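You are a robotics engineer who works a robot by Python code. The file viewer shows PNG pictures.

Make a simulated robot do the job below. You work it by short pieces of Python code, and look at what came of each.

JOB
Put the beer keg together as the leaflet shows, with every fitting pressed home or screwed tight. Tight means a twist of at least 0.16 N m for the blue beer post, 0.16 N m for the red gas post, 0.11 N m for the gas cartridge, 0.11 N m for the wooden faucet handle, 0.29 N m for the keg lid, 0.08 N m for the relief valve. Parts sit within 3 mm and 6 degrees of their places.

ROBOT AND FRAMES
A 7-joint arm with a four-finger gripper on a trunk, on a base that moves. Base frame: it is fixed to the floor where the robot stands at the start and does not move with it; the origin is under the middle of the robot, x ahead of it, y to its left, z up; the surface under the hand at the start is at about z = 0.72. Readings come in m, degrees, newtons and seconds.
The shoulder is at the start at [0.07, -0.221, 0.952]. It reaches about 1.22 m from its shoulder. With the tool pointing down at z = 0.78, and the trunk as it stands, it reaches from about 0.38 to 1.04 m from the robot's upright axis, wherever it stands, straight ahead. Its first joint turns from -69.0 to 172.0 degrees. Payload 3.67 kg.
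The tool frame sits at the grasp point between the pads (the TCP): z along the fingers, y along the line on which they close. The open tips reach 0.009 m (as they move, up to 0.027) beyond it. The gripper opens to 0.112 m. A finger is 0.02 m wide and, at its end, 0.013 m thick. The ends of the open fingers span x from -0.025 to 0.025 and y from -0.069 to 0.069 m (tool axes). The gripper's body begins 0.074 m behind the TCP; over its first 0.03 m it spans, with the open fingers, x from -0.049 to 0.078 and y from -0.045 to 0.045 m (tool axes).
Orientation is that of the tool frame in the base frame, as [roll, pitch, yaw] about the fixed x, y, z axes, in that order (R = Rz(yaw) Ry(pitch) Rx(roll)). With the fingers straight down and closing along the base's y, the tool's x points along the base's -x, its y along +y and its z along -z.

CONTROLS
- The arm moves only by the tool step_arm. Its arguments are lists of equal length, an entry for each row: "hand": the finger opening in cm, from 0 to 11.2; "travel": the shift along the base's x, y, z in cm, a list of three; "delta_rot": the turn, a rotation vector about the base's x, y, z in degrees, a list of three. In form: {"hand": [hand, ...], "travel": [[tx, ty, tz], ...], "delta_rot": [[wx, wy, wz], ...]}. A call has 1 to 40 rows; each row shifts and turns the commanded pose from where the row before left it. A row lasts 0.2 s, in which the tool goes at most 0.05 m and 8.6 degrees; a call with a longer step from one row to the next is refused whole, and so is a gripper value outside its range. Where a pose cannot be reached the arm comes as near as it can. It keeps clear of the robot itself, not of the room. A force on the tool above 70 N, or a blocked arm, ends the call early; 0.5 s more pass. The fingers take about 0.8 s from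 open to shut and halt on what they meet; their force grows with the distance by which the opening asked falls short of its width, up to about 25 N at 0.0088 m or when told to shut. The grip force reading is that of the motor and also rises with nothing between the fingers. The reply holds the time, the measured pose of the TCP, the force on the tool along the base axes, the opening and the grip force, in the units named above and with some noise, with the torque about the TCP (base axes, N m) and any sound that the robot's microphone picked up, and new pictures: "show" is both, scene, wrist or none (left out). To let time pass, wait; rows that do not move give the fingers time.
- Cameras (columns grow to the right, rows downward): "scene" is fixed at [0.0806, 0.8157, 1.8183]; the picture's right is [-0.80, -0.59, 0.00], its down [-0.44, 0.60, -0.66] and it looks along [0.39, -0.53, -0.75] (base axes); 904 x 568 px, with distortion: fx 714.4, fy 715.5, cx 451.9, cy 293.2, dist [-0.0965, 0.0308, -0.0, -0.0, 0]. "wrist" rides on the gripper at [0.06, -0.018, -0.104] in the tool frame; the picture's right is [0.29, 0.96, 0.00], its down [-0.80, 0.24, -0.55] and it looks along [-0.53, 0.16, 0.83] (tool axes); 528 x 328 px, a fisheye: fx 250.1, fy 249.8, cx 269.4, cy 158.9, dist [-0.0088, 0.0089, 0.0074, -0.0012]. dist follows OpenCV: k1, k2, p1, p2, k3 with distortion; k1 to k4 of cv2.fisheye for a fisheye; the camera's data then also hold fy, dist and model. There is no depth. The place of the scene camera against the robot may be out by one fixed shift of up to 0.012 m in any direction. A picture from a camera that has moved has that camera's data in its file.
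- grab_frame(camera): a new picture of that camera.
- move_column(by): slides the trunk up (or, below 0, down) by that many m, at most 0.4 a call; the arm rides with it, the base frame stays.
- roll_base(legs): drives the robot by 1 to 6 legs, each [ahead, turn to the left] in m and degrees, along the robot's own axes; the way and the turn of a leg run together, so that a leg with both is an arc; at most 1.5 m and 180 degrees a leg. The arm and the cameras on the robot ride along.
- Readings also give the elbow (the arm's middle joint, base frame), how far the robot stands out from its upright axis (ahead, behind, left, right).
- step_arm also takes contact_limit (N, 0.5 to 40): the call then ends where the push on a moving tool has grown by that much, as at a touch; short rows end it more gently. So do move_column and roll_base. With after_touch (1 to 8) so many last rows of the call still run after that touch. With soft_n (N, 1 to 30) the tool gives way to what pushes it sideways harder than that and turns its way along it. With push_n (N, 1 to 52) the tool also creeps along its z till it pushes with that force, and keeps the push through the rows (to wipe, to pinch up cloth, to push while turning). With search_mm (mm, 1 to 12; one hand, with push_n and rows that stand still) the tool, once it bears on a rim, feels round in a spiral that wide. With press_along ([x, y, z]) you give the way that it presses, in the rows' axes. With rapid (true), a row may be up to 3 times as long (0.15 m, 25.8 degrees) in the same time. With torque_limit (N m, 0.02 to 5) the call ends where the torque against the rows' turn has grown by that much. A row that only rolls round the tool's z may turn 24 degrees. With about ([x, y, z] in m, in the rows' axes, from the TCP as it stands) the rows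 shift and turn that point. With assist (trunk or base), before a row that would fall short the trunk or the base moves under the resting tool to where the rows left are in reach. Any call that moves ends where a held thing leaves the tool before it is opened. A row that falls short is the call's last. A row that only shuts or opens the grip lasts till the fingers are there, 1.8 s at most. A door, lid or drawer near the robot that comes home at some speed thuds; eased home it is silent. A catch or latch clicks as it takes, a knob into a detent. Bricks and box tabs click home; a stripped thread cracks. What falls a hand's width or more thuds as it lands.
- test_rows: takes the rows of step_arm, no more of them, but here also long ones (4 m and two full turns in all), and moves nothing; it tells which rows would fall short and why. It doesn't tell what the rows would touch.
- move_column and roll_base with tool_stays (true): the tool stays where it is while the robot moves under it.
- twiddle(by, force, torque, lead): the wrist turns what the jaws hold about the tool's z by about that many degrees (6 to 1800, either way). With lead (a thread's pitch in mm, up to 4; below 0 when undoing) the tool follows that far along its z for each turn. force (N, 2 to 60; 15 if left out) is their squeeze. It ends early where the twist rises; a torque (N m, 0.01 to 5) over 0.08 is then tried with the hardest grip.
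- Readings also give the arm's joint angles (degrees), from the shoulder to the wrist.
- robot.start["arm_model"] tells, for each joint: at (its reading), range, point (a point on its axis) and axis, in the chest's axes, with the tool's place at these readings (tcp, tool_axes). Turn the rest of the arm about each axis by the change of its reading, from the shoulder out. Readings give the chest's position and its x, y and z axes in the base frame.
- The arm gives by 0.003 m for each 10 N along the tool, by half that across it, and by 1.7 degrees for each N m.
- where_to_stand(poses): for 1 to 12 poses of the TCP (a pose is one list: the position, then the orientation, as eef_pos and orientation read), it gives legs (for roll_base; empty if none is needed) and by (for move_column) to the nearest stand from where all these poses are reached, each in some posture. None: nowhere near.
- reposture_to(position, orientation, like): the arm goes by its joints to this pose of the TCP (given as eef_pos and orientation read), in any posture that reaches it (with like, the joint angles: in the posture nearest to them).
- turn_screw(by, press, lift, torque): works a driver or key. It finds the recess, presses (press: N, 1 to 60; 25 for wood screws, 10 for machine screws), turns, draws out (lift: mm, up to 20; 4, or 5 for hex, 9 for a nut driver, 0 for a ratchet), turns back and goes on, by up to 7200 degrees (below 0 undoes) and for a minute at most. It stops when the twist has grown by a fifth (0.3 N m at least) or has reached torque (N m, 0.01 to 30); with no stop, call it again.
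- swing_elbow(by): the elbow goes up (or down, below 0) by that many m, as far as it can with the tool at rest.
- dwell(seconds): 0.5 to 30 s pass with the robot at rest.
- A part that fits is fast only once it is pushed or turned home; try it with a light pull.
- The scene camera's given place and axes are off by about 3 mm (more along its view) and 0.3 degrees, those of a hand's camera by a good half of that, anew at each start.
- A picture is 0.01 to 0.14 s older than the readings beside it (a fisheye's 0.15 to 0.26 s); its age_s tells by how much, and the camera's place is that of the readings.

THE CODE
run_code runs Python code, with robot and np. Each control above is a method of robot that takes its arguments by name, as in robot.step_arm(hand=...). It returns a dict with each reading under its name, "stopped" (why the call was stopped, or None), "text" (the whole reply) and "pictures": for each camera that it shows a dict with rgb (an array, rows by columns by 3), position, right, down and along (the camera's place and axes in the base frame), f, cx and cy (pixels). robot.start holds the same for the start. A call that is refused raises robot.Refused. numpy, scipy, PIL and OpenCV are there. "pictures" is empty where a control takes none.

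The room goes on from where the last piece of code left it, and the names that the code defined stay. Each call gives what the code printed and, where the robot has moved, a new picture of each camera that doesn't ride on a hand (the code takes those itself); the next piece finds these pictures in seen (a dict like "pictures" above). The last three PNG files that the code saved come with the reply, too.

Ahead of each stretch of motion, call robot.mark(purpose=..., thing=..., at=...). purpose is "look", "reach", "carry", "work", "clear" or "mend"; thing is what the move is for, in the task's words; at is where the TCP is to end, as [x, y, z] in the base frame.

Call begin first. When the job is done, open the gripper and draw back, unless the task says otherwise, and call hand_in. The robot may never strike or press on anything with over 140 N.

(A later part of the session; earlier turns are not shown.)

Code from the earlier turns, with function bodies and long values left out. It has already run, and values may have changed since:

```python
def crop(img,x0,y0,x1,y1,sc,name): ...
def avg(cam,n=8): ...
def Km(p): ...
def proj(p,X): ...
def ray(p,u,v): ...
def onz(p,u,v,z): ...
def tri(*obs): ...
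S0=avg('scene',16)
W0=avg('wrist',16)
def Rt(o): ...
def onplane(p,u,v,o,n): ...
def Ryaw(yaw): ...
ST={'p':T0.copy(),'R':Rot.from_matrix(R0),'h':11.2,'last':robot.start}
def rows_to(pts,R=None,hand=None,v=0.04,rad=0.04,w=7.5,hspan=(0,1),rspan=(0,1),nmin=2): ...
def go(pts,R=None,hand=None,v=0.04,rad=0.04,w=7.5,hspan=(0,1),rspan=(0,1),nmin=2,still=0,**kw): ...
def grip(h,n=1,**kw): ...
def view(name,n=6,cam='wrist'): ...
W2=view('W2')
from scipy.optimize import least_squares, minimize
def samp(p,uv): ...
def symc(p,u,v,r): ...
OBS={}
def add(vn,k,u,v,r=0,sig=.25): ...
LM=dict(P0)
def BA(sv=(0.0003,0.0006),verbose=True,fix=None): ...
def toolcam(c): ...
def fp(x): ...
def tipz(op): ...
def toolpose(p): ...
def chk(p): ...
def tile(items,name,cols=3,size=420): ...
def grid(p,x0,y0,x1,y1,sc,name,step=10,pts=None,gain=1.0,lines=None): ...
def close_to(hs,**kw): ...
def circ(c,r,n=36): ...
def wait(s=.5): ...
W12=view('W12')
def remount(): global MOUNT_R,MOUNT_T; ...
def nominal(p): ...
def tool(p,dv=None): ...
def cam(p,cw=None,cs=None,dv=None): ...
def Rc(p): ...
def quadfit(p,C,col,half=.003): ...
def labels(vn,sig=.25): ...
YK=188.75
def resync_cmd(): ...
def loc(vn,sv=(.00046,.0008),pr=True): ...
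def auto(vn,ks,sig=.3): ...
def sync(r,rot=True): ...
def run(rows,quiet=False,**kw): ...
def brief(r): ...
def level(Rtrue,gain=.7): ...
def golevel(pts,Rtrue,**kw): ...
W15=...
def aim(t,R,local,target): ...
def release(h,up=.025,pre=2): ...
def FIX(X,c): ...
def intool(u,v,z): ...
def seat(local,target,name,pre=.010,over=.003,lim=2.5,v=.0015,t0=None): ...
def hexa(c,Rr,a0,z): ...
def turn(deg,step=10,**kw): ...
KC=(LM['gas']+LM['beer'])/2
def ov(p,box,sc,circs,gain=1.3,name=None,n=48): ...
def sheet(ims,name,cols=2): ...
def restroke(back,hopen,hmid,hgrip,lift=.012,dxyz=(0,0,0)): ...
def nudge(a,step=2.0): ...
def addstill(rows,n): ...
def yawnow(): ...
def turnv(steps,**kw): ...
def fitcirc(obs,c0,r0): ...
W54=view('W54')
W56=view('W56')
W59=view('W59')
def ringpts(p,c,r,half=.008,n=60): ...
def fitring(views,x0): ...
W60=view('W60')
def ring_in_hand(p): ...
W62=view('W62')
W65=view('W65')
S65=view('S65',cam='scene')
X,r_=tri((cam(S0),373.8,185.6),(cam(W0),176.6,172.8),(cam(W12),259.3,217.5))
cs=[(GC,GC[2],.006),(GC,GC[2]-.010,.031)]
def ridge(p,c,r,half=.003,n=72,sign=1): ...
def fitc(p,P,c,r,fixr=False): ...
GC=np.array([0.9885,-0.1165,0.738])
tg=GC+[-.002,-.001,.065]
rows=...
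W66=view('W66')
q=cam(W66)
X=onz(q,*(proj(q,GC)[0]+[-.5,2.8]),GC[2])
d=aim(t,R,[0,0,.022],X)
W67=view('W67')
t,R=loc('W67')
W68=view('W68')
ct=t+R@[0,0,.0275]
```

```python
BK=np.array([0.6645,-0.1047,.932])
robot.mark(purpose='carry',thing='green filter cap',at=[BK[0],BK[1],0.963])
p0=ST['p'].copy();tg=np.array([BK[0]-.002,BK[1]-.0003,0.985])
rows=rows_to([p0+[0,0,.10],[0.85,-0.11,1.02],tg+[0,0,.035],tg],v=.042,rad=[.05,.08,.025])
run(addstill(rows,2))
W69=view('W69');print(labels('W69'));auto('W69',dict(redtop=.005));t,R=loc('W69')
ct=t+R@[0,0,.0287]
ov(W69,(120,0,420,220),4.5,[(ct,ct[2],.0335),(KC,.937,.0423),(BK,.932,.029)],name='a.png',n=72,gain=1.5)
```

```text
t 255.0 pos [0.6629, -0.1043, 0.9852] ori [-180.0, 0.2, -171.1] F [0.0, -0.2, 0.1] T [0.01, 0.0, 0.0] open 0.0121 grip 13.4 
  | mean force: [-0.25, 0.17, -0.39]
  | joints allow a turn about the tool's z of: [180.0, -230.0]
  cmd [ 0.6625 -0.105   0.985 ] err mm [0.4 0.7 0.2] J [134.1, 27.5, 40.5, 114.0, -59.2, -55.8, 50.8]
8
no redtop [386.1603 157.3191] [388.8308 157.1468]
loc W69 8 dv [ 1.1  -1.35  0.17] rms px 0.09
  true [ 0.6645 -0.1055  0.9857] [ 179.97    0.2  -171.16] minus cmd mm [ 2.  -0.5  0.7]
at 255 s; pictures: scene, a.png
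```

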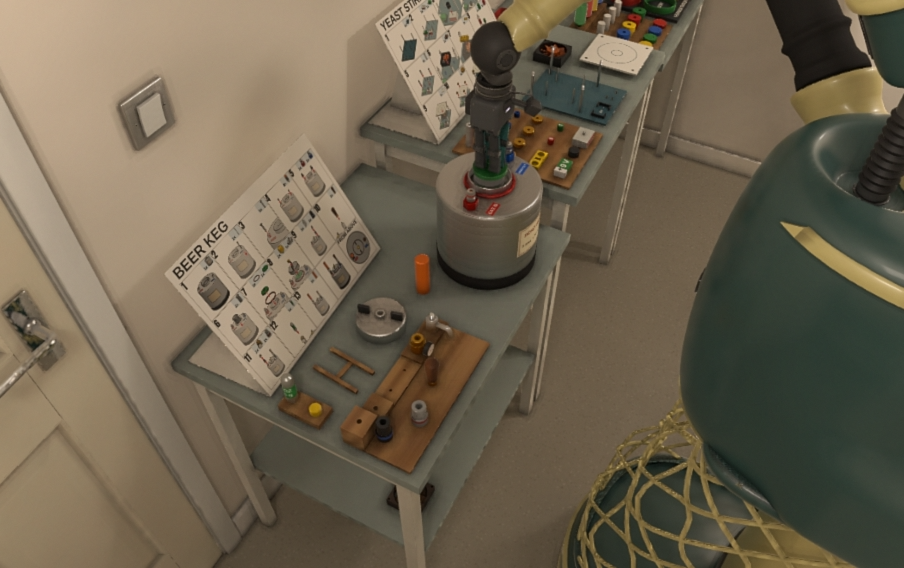

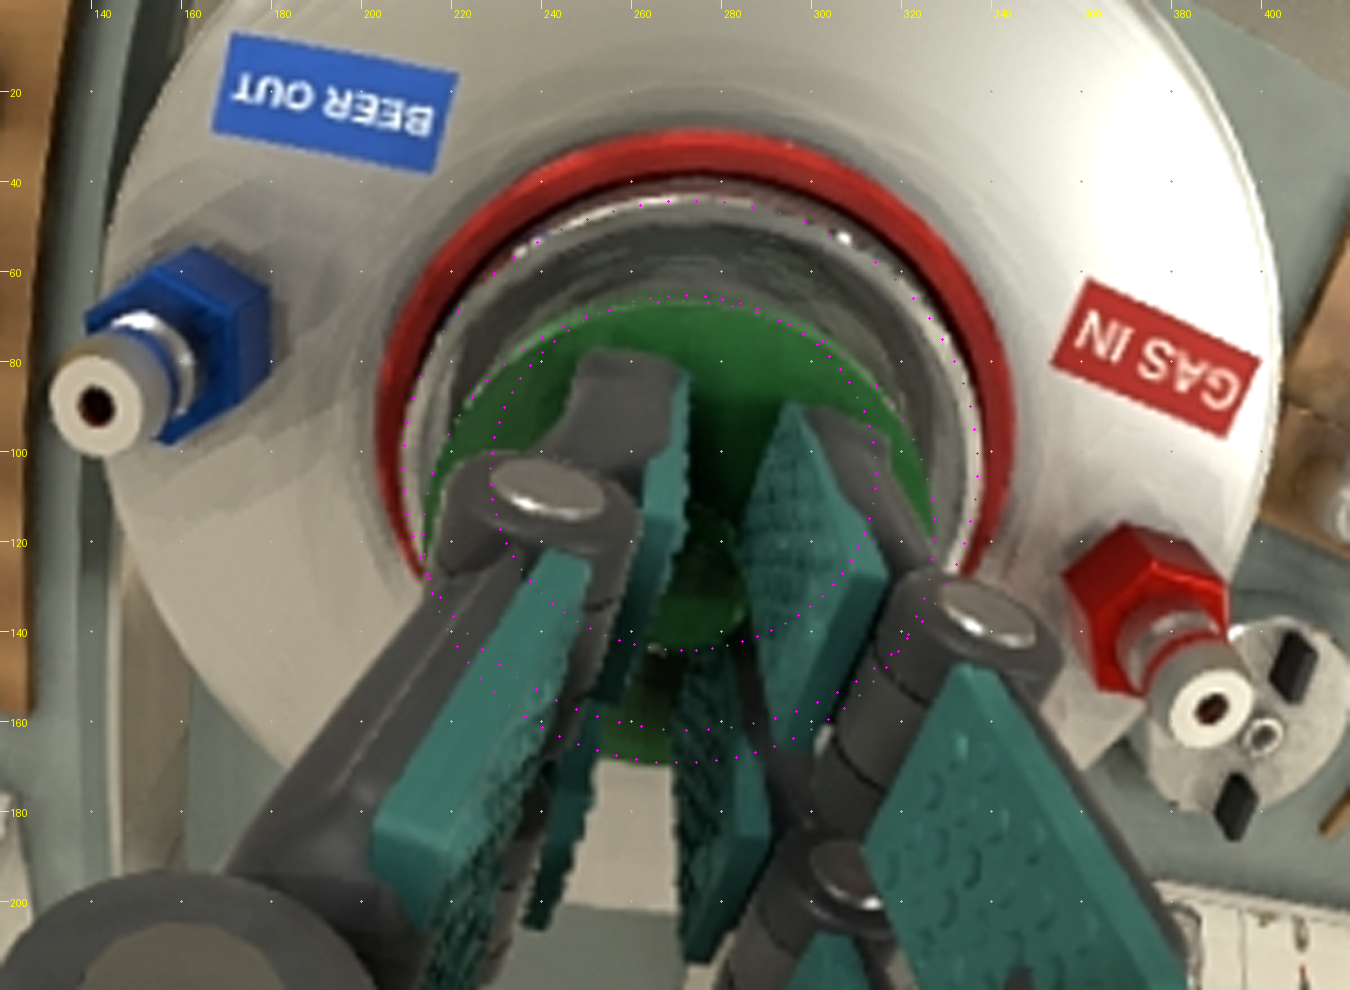

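```python
add('W69','redtop',388.8,157.1,r=5);LM['bluetop']=LM['beer']*[1,1,0]+[0,0,.96];add('W69','bluetop',141.0,90.0,r=6)
print(tri((cam(W69),*OBS[('W69','redtop')][:2]),(cam(W62),*OBS[('W62','redtop')][:2]),(cam(W56),*symc(W56,349.5,60.5,4))))
for k in('redtop','bluetop'):
    d_=ray(cam(W69),*OBS[('W69',k)][:2]);o=cam(W69)['position'];s_=np.dot((LM[k]-o)[:2],d_[:2])/np.dot(d_[:2],d_[:2]);print(k,o+d_*s_)
d=aim(t,R,[0,0,.0287],[BK[0],BK[1],.934]);print(d*1e3);p0=ST['p']+[d[0],d[1],0]
r=go([p0+[0,0,-.004],p0+[0,0,d[2]-.004]],v=.002,rad=.002,contact_limit=3)
W70=view('W70');labels('W70');t,R=loc('W70');print('cap top',t+R@[0,0,.0287])
```

```text
(array([ 0.6507, -0.0233,  0.9583]), [array([-0.4,  0. ]), array([0.3, 0. ]), array([0.1, 0. ])])
redtop [ 0.6505 -0.0231  0.9584]
bluetop [ 0.6758 -0.1851  0.9579]
[ -0.0859   0.8014 -22.962 ]
t 258.8 pos [0.6655, -0.1046, 0.9611] ori [179.9, 0.1, -171.1] F [-0.6, 0.5, 0.3] T [0.02, 0.01, -0.01] open 0.0121 grip 12.8 STOP
  | joints allow a turn about the tool's z of: [180.0, -230.0]
  | stopped in row 16: the force on the tool changed by as much as was asked; the commanded pose now lies on the row's line, as far along as the tool got
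  cmd [ 0.6624 -0.1042  0.9611] err mm [ 3.1 -0.4  0. ] J [132.2, 26.8, 39.6, 114.1, -61.0, -53.7, 51.8]
loc W70 8 dv [ 0.    0.76 -0.23] rms px 0.09
  true [ 0.6649 -0.1041  0.9609] [ 179.92    0.14 -171.12] minus cmd mm [ 2.5  0.1 -0.1]
cap top [ 0.665  -0.1041  0.9322]
at 259 s; pictures: scene
```

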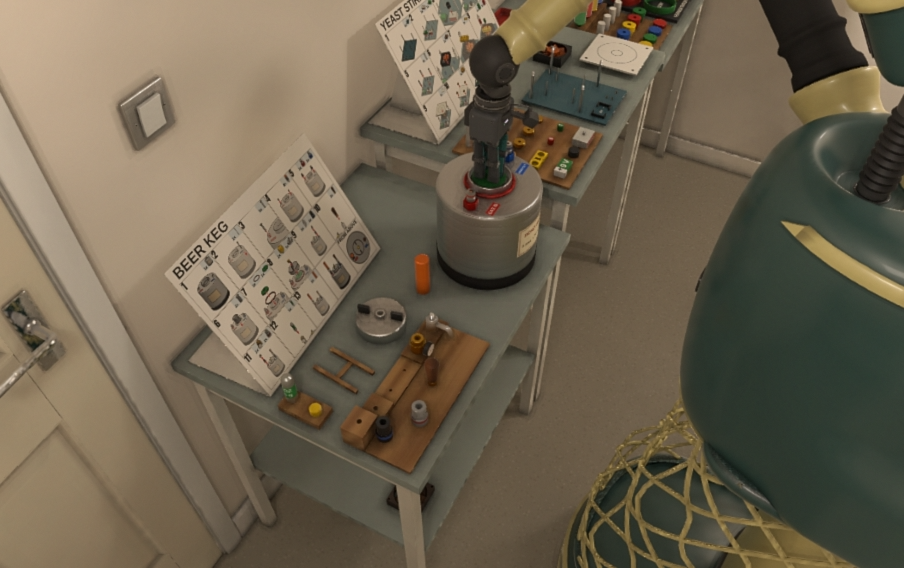

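```python
robot.mark(purpose='work',thing='green filter cap',at=list(ST['p']+[0,0,-.001]))
r=go(ST['p']+[0,0,-.008],v=.0012,contact_limit=12)
W71=view('W71');labels('W71');t,R=loc('W71');print('cap top',t+R@[0,0,.0287])
```

```text
t 260.8 pos [0.6651, -0.1044, 0.9613] ori [179.9, 0.1, -171.1] F [-2.0, -0.6, 1.8] T [-0.02, 0.0, -0.01] open 0.0121 grip 13.2 STOP
  | joints allow a turn about the tool's z of: [180.0, -230.0]
  | heard: snap
  | stopped in row 8: the force on the tool changed by as much as was asked; the commanded pose now lies on the row's line, as far along as the tool got
  cmd [ 0.6624 -0.1042  0.9611] err mm [ 2.7 -0.2  0.2] J [132.3, 26.7, 39.4, 114.1, -60.8, -53.6, 51.8]
loc W71 8 dv [-0.02  0.77 -0.25] rms px 0.06
  true [ 0.6645 -0.104   0.9612] [ 179.93    0.13 -171.12] minus cmd mm [2.  0.2 0.1]
cap top [ 0.6645 -0.1039  0.9325]
at 261 s; pictures: scene
```

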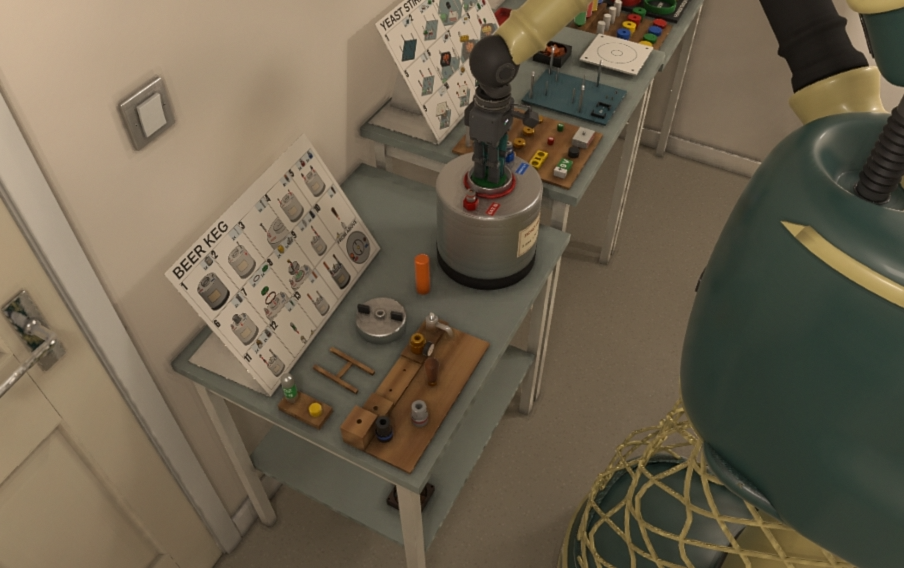

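```python
robot.mark(purpose='clear',thing='green filter cap',at=list(ST['p']+[0,0,.018]))
release(2.4,up=.018,pre=1)
W72=view('W72');labels('W72');t,R=loc('W72')
robot.mark(purpose='reach',thing='red O-ring',at=[KC[0],KC[1],.946])
d=aim(t,R,[0,0,0],[KC[0],KC[1],.972]);go(ST['p']+d,R=Ryaw(218.75),hand=8.9,v=.01,w=6,still=2)
W73=view('W73');labels('W73');t,R=loc('W73')
ct=np.r_[BK[:2],.9325]
ov(W73,(120,0,420,240),4.5,[(ct,ct[2],.0335),(KC,.937,.0423)],name='a.png',n=72,gain=1.3)
```

```text
t 266.8 pos [0.664, -0.1042, 0.9794] ori [179.9, 0.2, -171.1] F [-0.1, 0.6, 0.1] T [-0.01, 0.02, -0.04] open 0.0245 grip 0.0 
  | joints allow a turn about the tool's z of: [180.0, -230.0]
  cmd [ 0.6624 -0.1042  0.9794] err mm [ 1.6 -0.   0. ] J [133.6, 27.0, 39.8, 113.9, -59.4, -54.8, 50.8]
loc W72 8 dv [-0.08 -0.51 -2.08] rms px 0.11
  true [ 0.6648 -0.1051  0.9765] [ 179.95    0.2  -171.18] minus cmd mm [ 2.3 -0.9 -2.9]
t 269.5 pos [0.6618, -0.1038, 0.9726] ori [-180.0, 0.2, -141.2] F [-0.3, 0.2, 0.2] T [-0.01, -0.01, 0.02] open 0.0883 grip 0.0 
  | mean force: [0.07, 0.17, -0.02]
  | joints allow a turn about the tool's z of: [210.0, -200.0]
  cmd [ 0.6608 -0.1034  0.9749] err mm [ 1.  -0.4 -2.3] J [130.3, 29.8, 44.2, 114.2, -63.7, -58.4, 23.7]
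  true [ 0.6622 -0.1042  0.9729] [-179.96    0.12 -141.08] minus cmd mm [ 1.4 -0.8 -1.9]
at 270 s; pictures: scene, a.png
```

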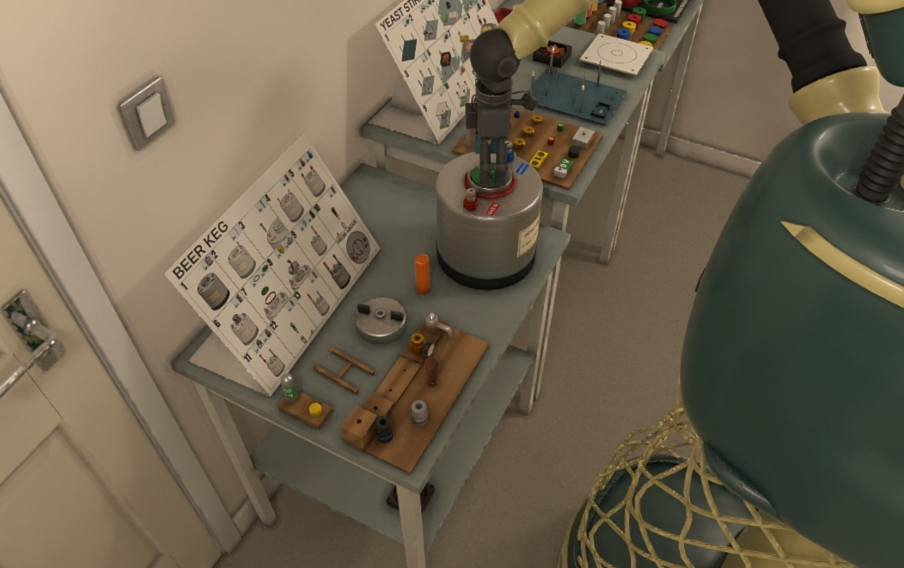

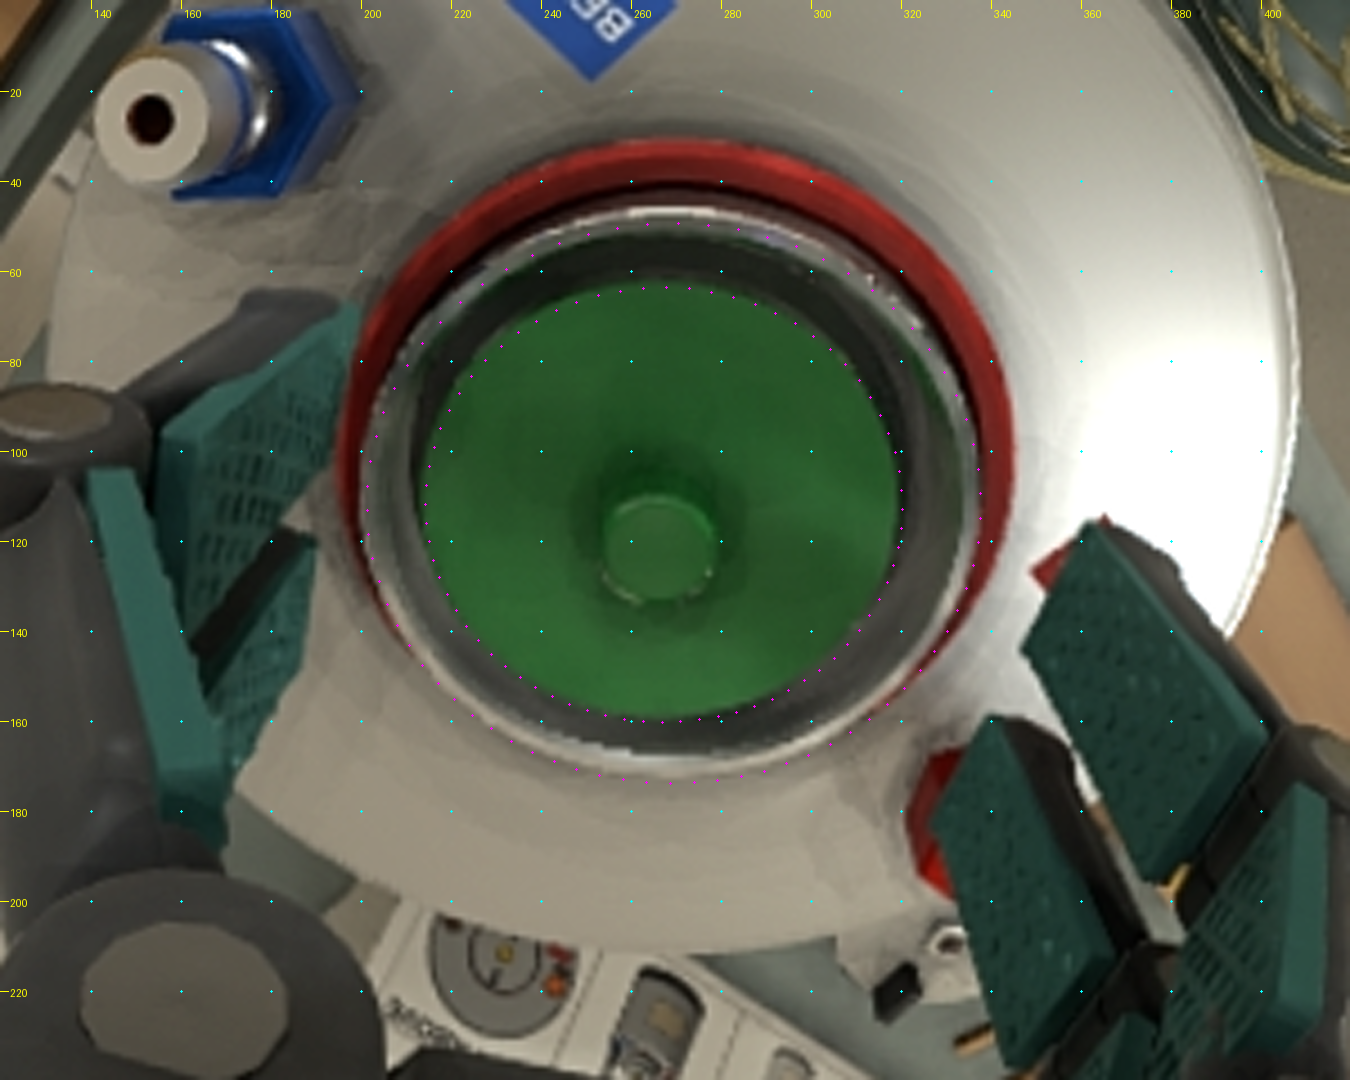

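```python
robot.mark(purpose='work',thing='red O-ring',at=[KC[0],KC[1],.945])
q=cam(W73);X=onz(q,*(proj(q,[KC[0],KC[1],.937])[0]+[-.8,-1.5]),.937);d=aim(t,R,[0,0,.03],X)
p0=ST['p']+[d[0],d[1],0]
rows=rows_to([p0+[0,0,-.006],p0+[0,0,-.023]],v=.005,rad=.003)
for i in range(9): rows['hand'].append(ST['h']);rows['travel'].append([0,0,-.12]);rows['delta_rot'].append([0,0,0])
r=run(rows,contact_limit=14)
W74=view('W74');t,R=loc('W74')
ov(W74,(120,0,420,240),4,[(KC,.937,.0423)],name='a.png',n=72,gain=1.3)
```

```text
t 273.1 pos [0.6637, -0.1041, 0.9458] ori [-180.0, 0.3, -141.2] F [0.2, -0.8, 11.9] T [0.02, 0.03, -0.01] open 0.09 grip 3.6 
  | joints allow a turn about the tool's z of: [210.0, -200.0]
  cmd [ 0.6615 -0.1045  0.9411] err mm [2.2 0.4 4.7] J [128.2, 29.3, 43.1, 114.3, -65.9, -56.1, 24.7]
  true [ 0.6637 -0.1042  0.9454] [-179.97    0.26 -141.16] minus cmd mm [2.3 0.3 4.3]
at 273 s; pictures: scene, a.png
```

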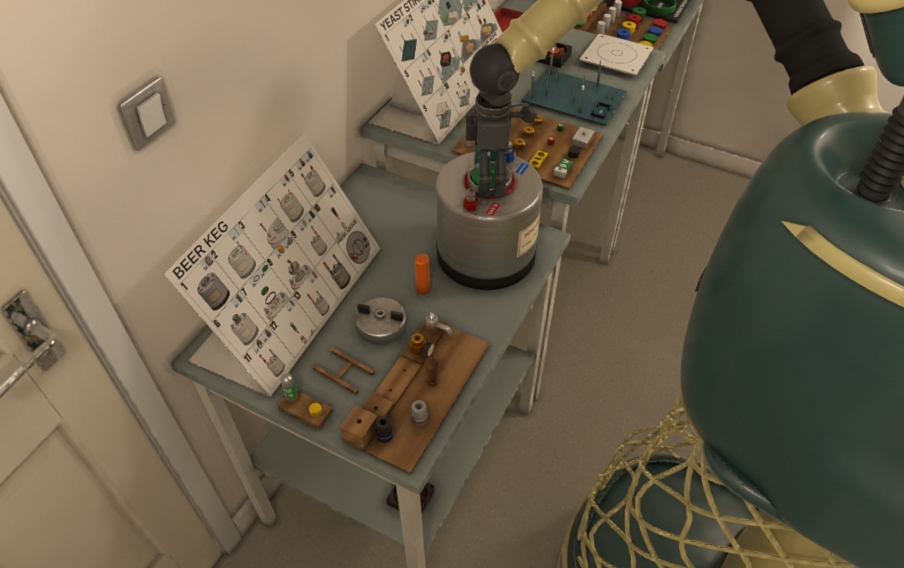

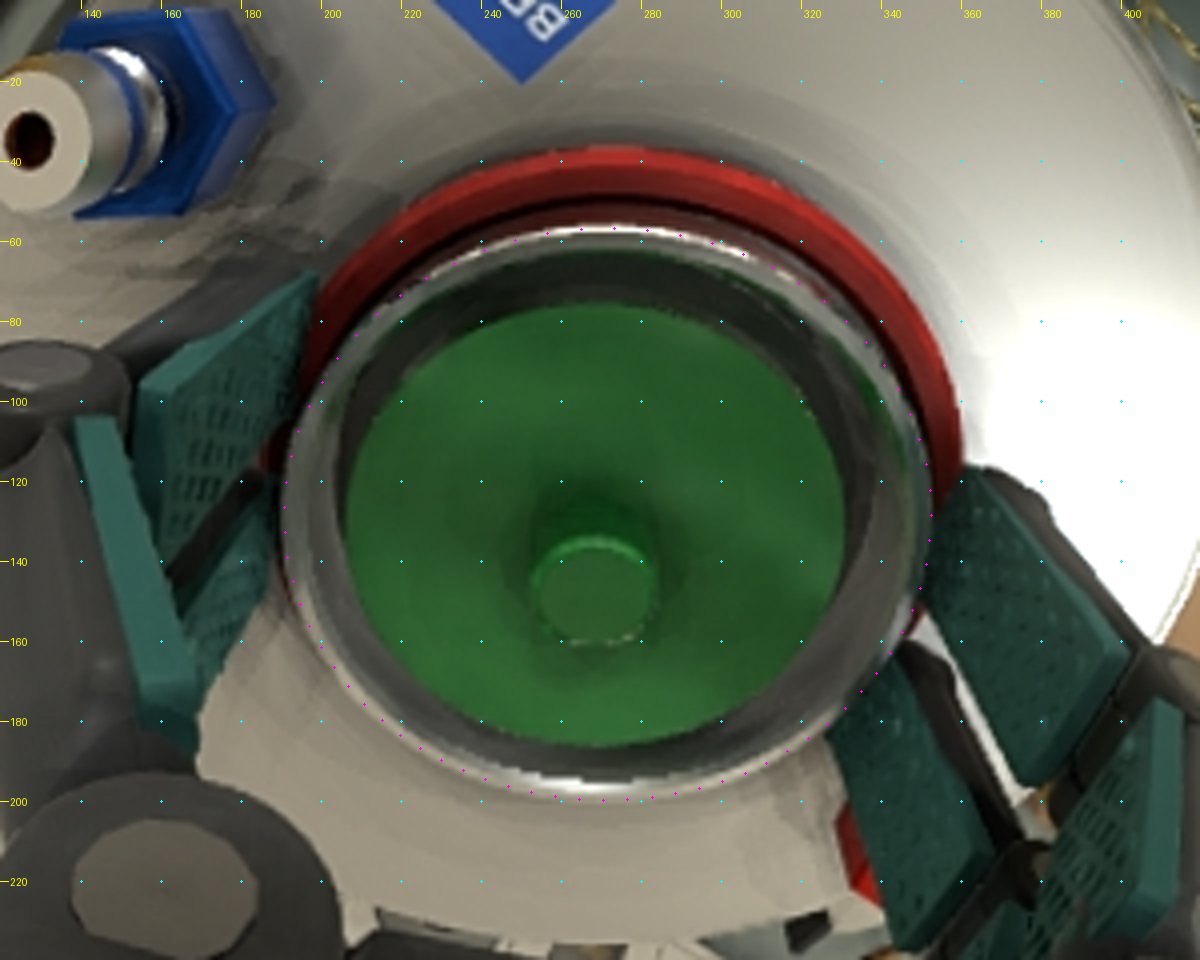

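```python
robot.mark(purpose='clear',thing='red O-ring',at=list(ST['p']+[0,0,.05]))
go(ST['p']+[0,0,.055],v=.025)
LC=LM['lidhole'].copy();print(LC)
cs=[(LC,LC[2],.008),(LC,.7465,.0475),(LC,.7175,.0475)]
sheet([ov(S0,(350,290,412,350),11,cs),ov(W2,(92,68,165,142),9,cs),ov(W60,(50,0,185,100),5,cs),ov(W54,(345,35,445,125),7,cs)],'a.png')
```

```text
t 274.1 pos [0.6652, -0.1034, 0.9568] ori [-180.0, 0.0, -141.0] F [0.5, 0.0, -0.3] T [0.0, 0.02, 0.04] open 0.0882 grip 0.1 STOP
  | joints allow a turn about the tool's z of: [210.0, -200.0]
  | stopped in row 3: the held thing left the tool; the commanded pose is now the measured one
  cmd [ 0.6652 -0.1034  0.9568] err mm [0. 0. 0.] J [129.3, 29.3, 43.4, 114.1, -64.6, -57.0, 24.0]
[0.7171 0.1808 0.755 ]
at 274 s; pictures: scene, a.png
```

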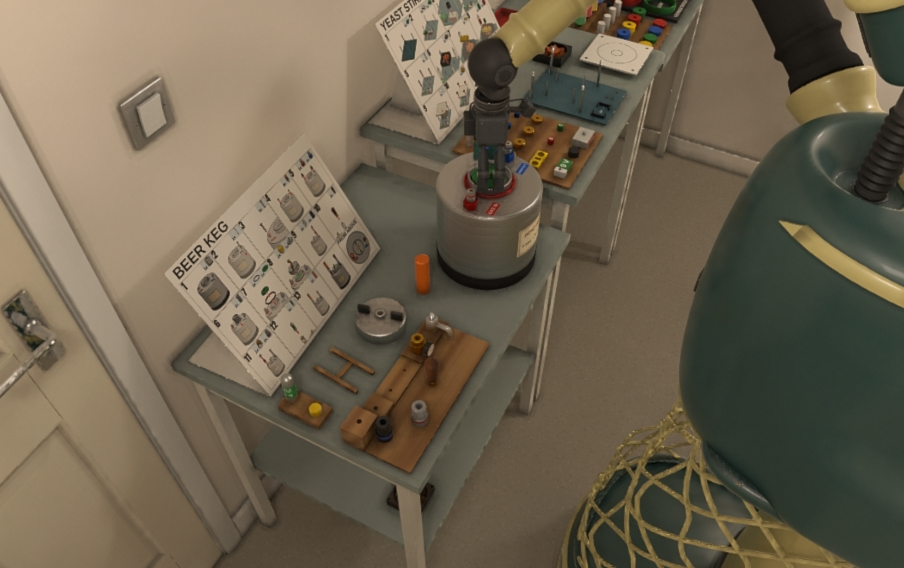

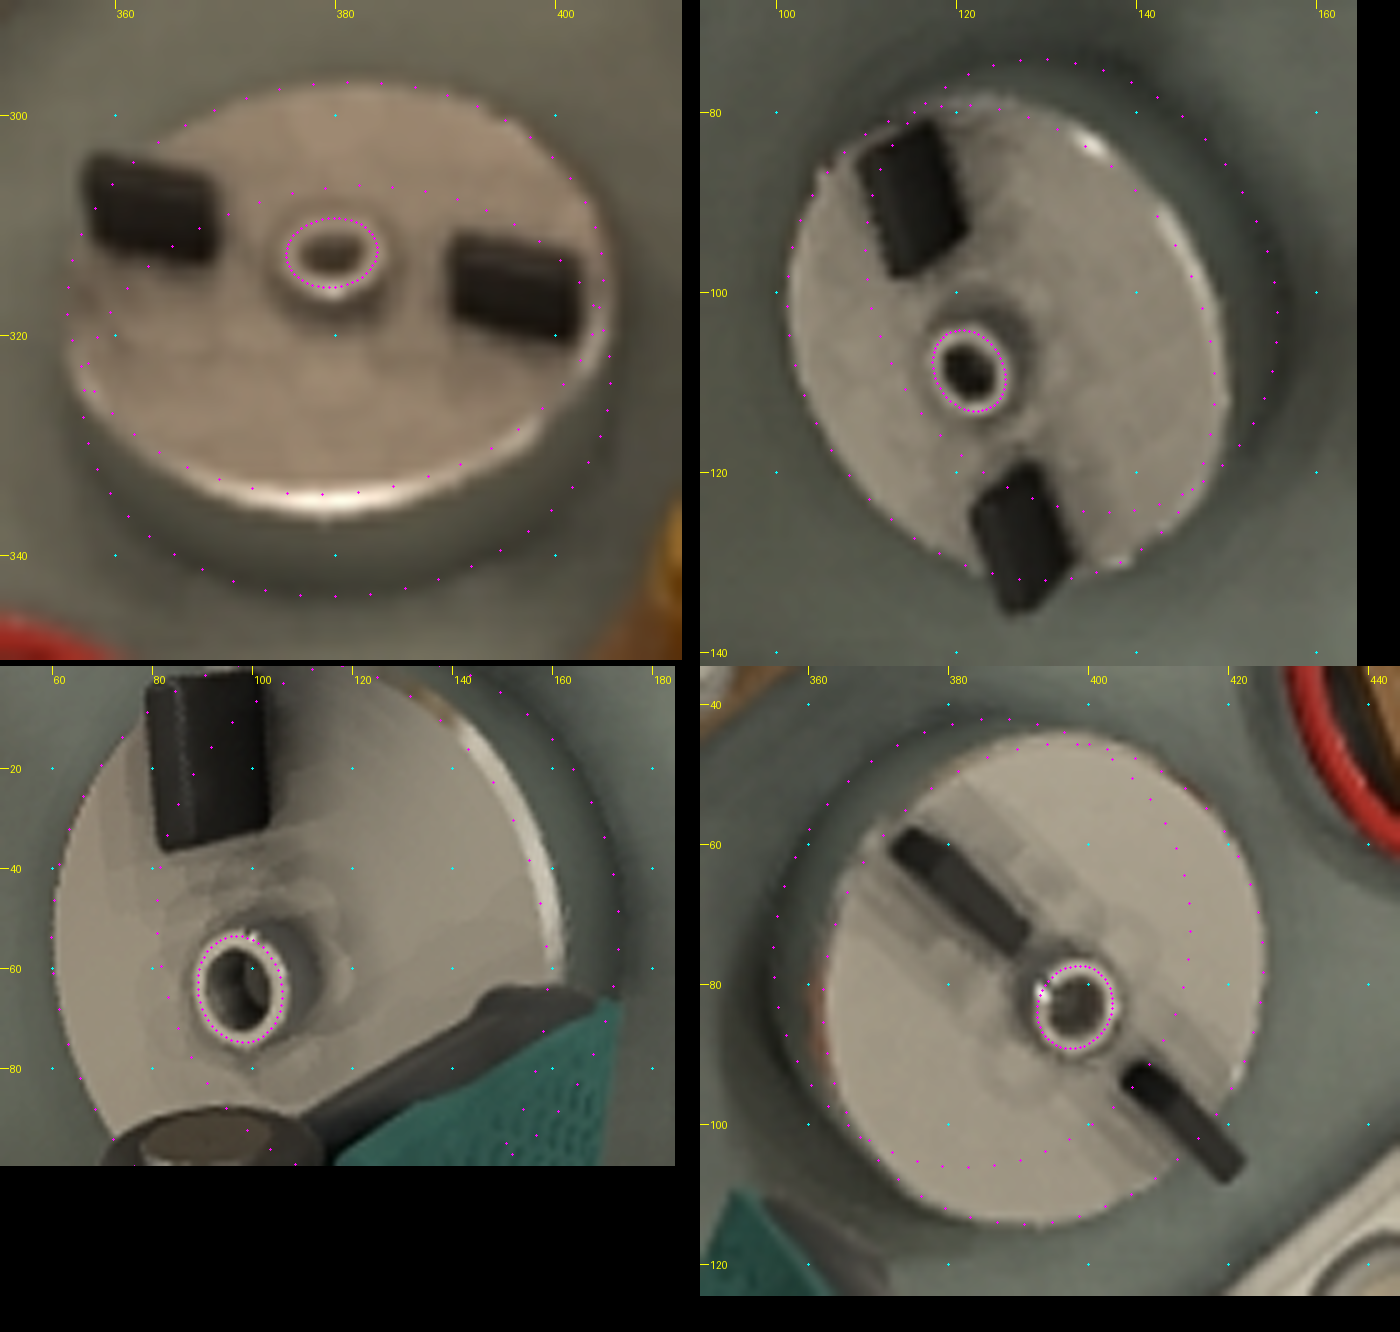

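```python
a=onz(cam(W54),374,60.3,.764);b=onz(cam(W54),421,106.7,.764);print(a,b,np.degrees(np.arctan2(*(b-a)[1::-1])))
a=onz(cam(S0),402,313.5,.764);b=onz(cam(S0),357.5,304.7,.764);print(a,b,np.degrees(np.arctan2(*(b-a)[1::-1])))
W75=view('W75');sheet([ov(W75,(140,0,400,220),3.5,[(KC,.922,.0504)],n=72)],'b.png',1)
ST['p']=ST['p']+0
robot.mark(purpose='reach',thing='keg lid',at=[LC[0],LC[1],0.7495])
tg=np.array([LC[0]-.002,LC[1]-.001,0.825])
rows=rows_to([ST['p']+[0,0,.06],[0.70,0.12,1.01],tg+[0,0,.06],tg],R=Ryaw(200),hand=11.2,v=.045,rad=[.025,.08,.05],w=8,hspan=(.15,.8),rspan=(.12,.9))
run(addstill(rows,2))
W76=view('W76');auto('W76',dict(lidhole=.007,reg=.007));t,R=loc('W76')
ov(W76,(0,0,528,328),2.8,[(LC,LC[2],.008),(LC,.746,.0485)],name='a.png',n=72)
```

```text
[0.6702 0.161  0.764 ] [0.7599 0.1978 0.764 ] 22.325097968645093
[0.6756 0.1625 0.764 ] [0.7593 0.1968 0.764 ] 22.263178587158688
t 277.2 pos [0.7147, 0.1788, 0.8258] ori [-179.9, -0.2, -159.8] F [-0.5, 0.0, 0.5] T [0.03, 0.0, 0.0] open 0.1115 grip 0.1 
  | mean force: [0.21, 0.15, -0.21]
  | joints allow a turn about the tool's z of: [130.0, -230.0]
  cmd [0.7151 0.1798 0.825 ] err mm [-0.4 -1.   0.8] J [114.2, -3.4, 45.6, 88.6, -56.1, -49.9, 49.0]
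loc W76 2 dv [ 0.01  0.33 -0.27] rms px 0.22
  true [0.7146 0.1793 0.8256] [-179.94   -0.15 -159.8 ] minus cmd mm [-0.4 -0.6  0.6]
at 277 s; pictures: scene, b.png, a.png
```

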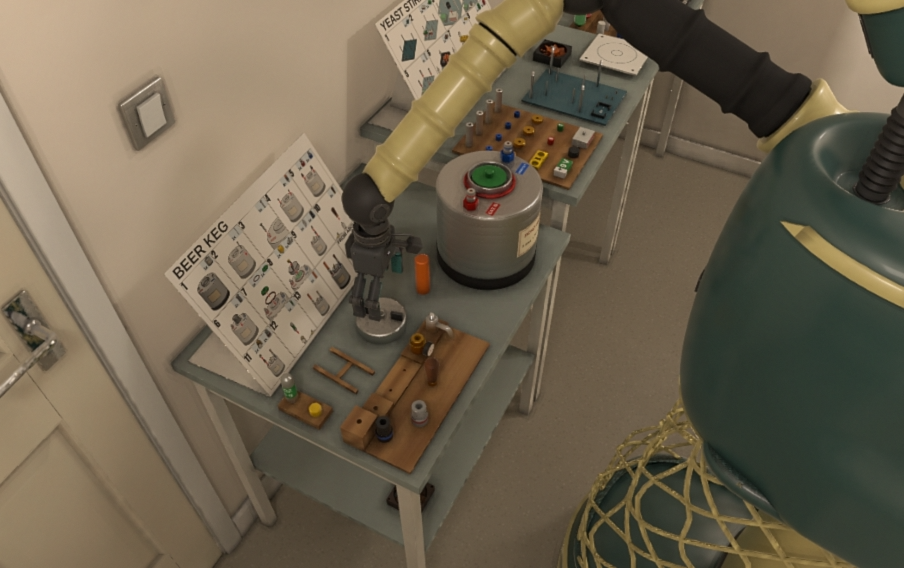

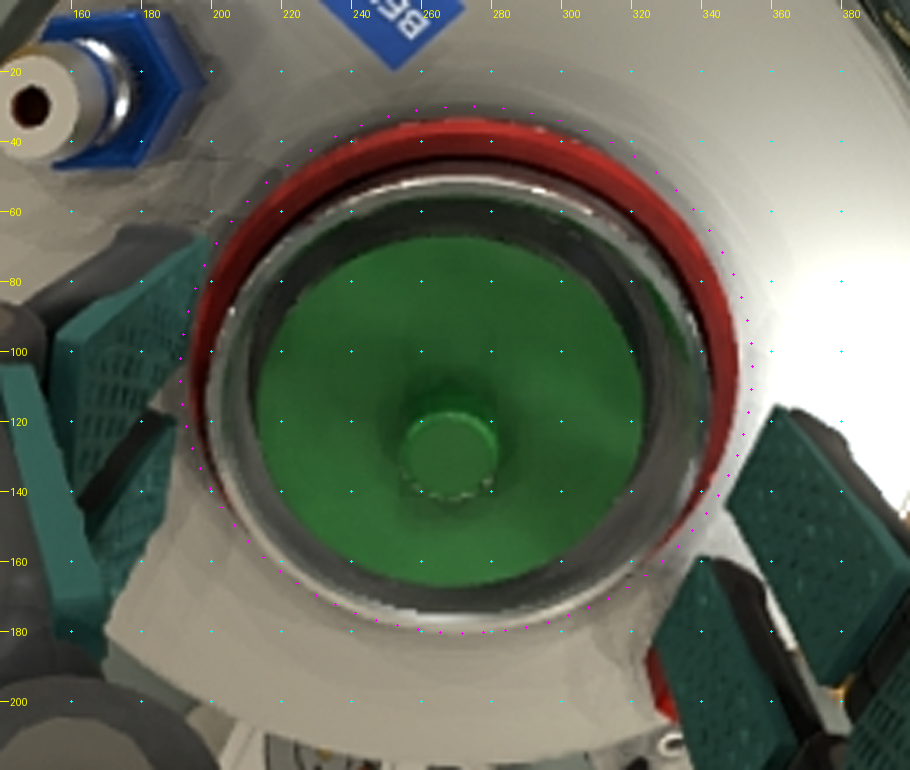

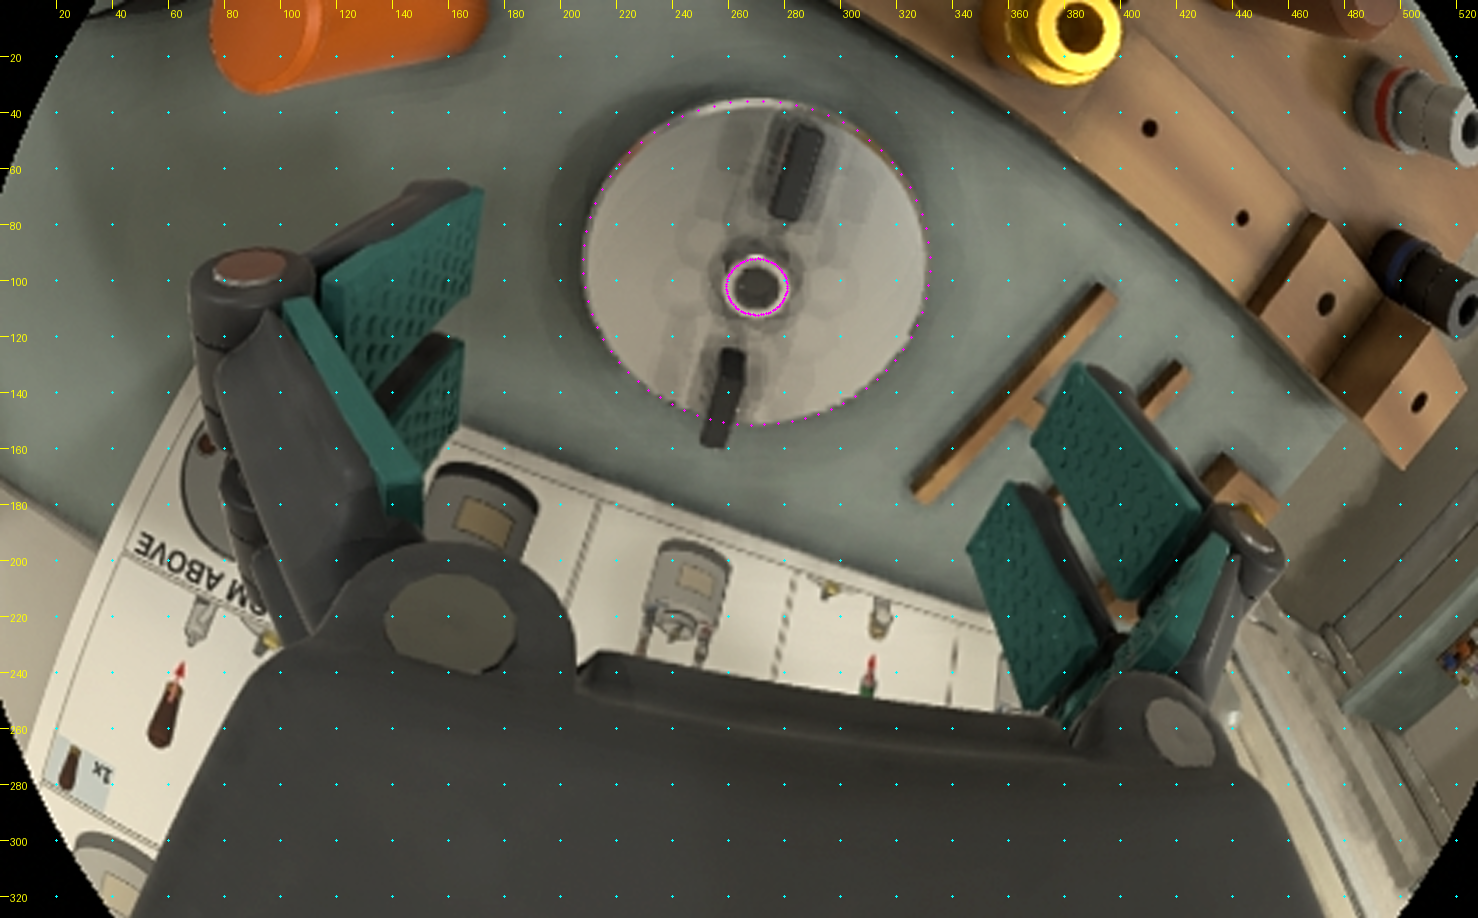

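```python
d=aim(t,R,[0,0,-.0055],LC);golevel(ST['p']+d,R,v=.02)
r=close_to([10.3,9.7,8.8])
W77=view('W77',10);t,R=loc('W77');c=symc(W77,270.5,155,12);print(c,intool(*c,-.0055))
grid(W77,0,0,528,328,2.8,'a.png',step=20,gain=1.3)
```

```text
t 278.9 pos [0.716, 0.1816, 0.7487] ori [179.9, 0.2, -159.8] F [-0.4, 0.1, -0.6] T [0.0, -0.03, -0.04] open 0.1115 grip 0.0 
  | joints allow a turn about the tool's z of: [140.0, -230.0]
  cmd [0.7175 0.1814 0.7489] err mm [-1.5  0.2 -0.2] J [108.5, -5.7, 42.3, 85.8, -59.3, -45.6, 50.3]
t 280.4 pos [0.7173, 0.1809, 0.7502] ori [179.9, 0.2, -159.7] F [0.2, 1.0, 0.6] T [-0.1, -0.08, 0.01] open 0.096 grip 22.1 
  | mean force: [-0.29, 0.07, 0.32]
  | joints allow a turn about the tool's z of: [140.0, -230.0]
  cmd [0.7175 0.1814 0.7489] err mm [-0.2 -0.5  1.3] J [108.5, -5.7, 42.3, 85.8, -59.2, -45.7, 50.1]
  true [0.7168 0.1812 0.7506] [ 179.89    0.16 -159.65] minus cmd mm [-0.8 -0.1  1.7]
[270.259  153.6946] [ 0.0003 -0.0004 -0.0055]
at 280 s; pictures: scene, a.png
```

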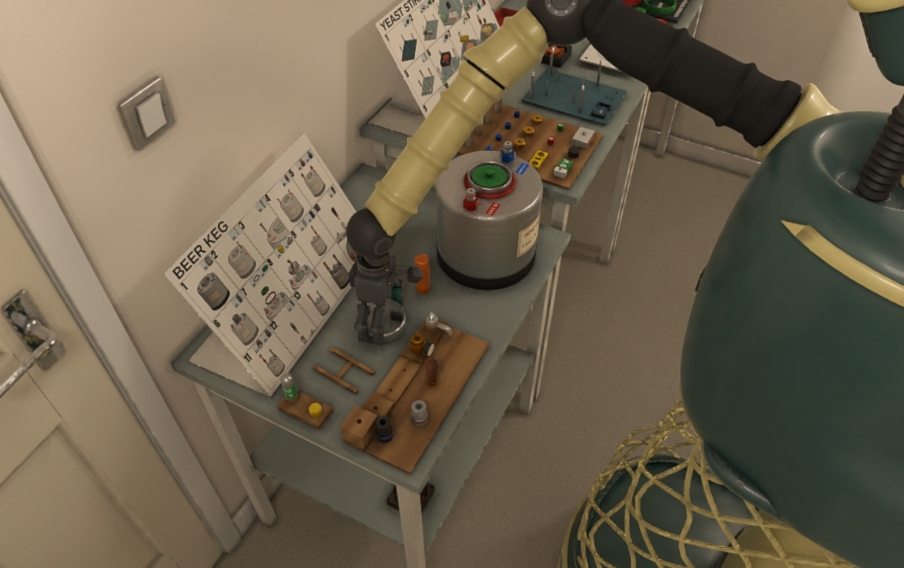

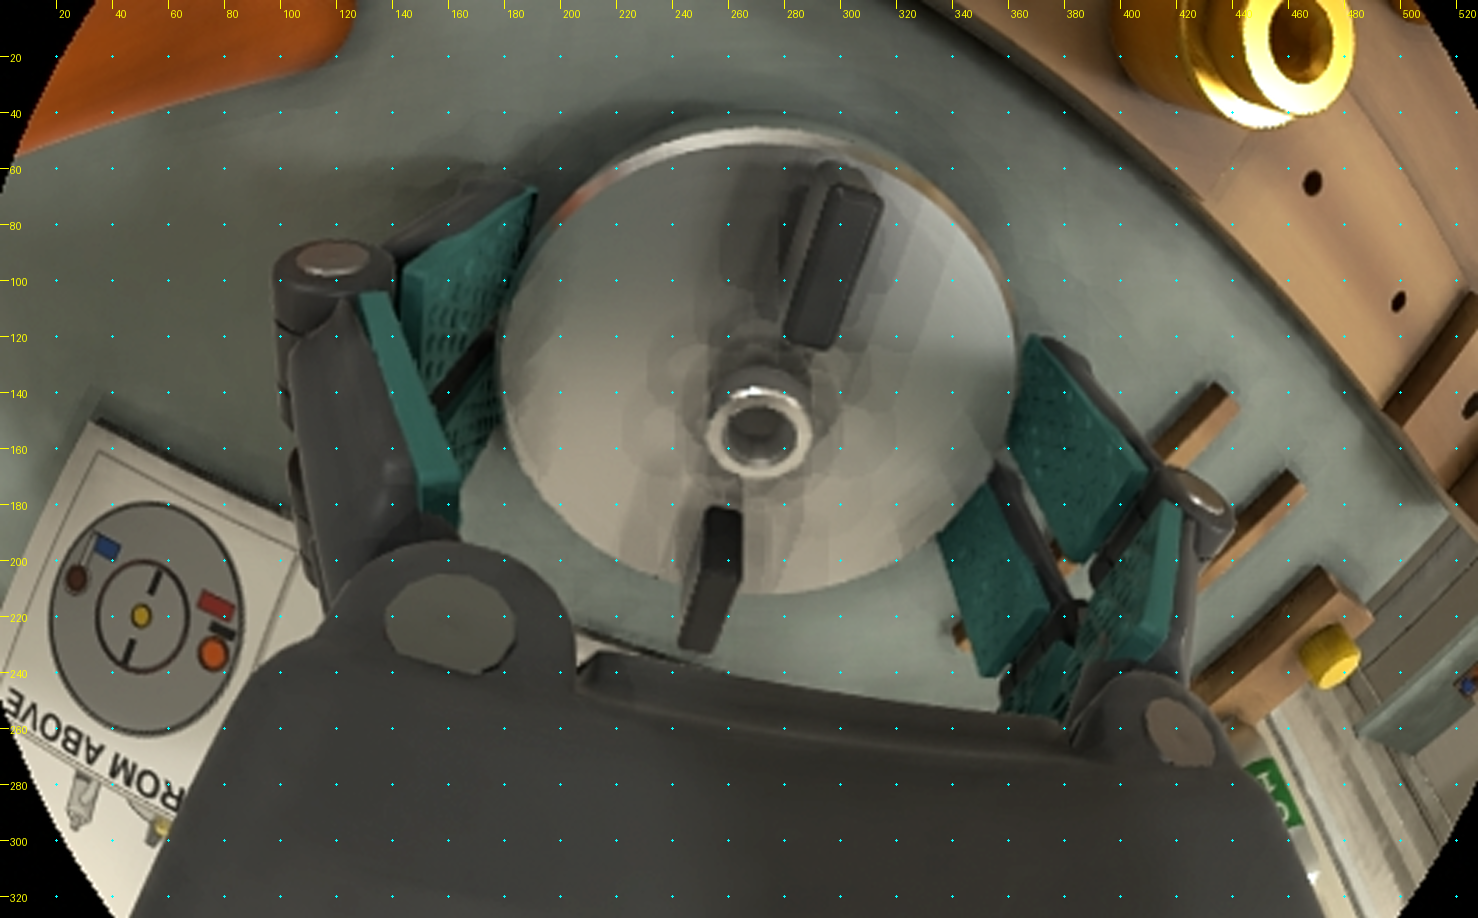

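```python
crop(W77['rgb'][::-1,::-1],425,10,528,160,7,'b.png')
robot.mark(purpose='carry',thing='keg lid',at=[KC[0],KC[1],0.962])
p0=ST['p'].copy();tg=np.array([KC[0],KC[1],0.998])
rows=rows_to([p0+[0,0,.12],[0.69,0.10,1.025],tg+[0,0,.03],tg],R=[0,0,156.3],v=.04,rad=[.05,.08,.02],rspan=(.12,.97),w=8.5)
run(addstill(rows,2))
W78=view('W78');S78=view('S78',cam='scene');t,R=loc('W78')
q=cam(W78)
grid(W78,0,0,528,328,2.8,'a.png',step=20,gain=1.2,pts=proj(q,[LM[k] for k in('redtop','bluetop','reg','grey','black')]),lines=[proj(q,circ([KC[0],KC[1],.915],.106,120)),proj(q,circ([KC[0],KC[1],.922],.0504,72))])
```

```text
t 285.9 pos [0.6622, -0.1061, 0.9984] ori [179.9, 0.1, -3.6] F [0.7, 0.6, -3.9] T [0.0, -0.01, 0.02] open 0.096 grip 22.1 
  | mean force: [-0.28, -0.37, -2.69]
  | joints allow a turn about the tool's z of: [350.0, -60.0]
  cmd [ 0.6631 -0.1042  0.998 ] err mm [-0.9 -1.9  0.4] J [116.9, 39.2, 64.8, 113.9, -73.7, -75.5, -108.3]
  true [ 0.6629 -0.106   0.9977] [179.9   0.1  -3.7] minus cmd mm [-0.3 -1.8 -0.3]
at 286 s; pictures: scene, b.png, a.png
```

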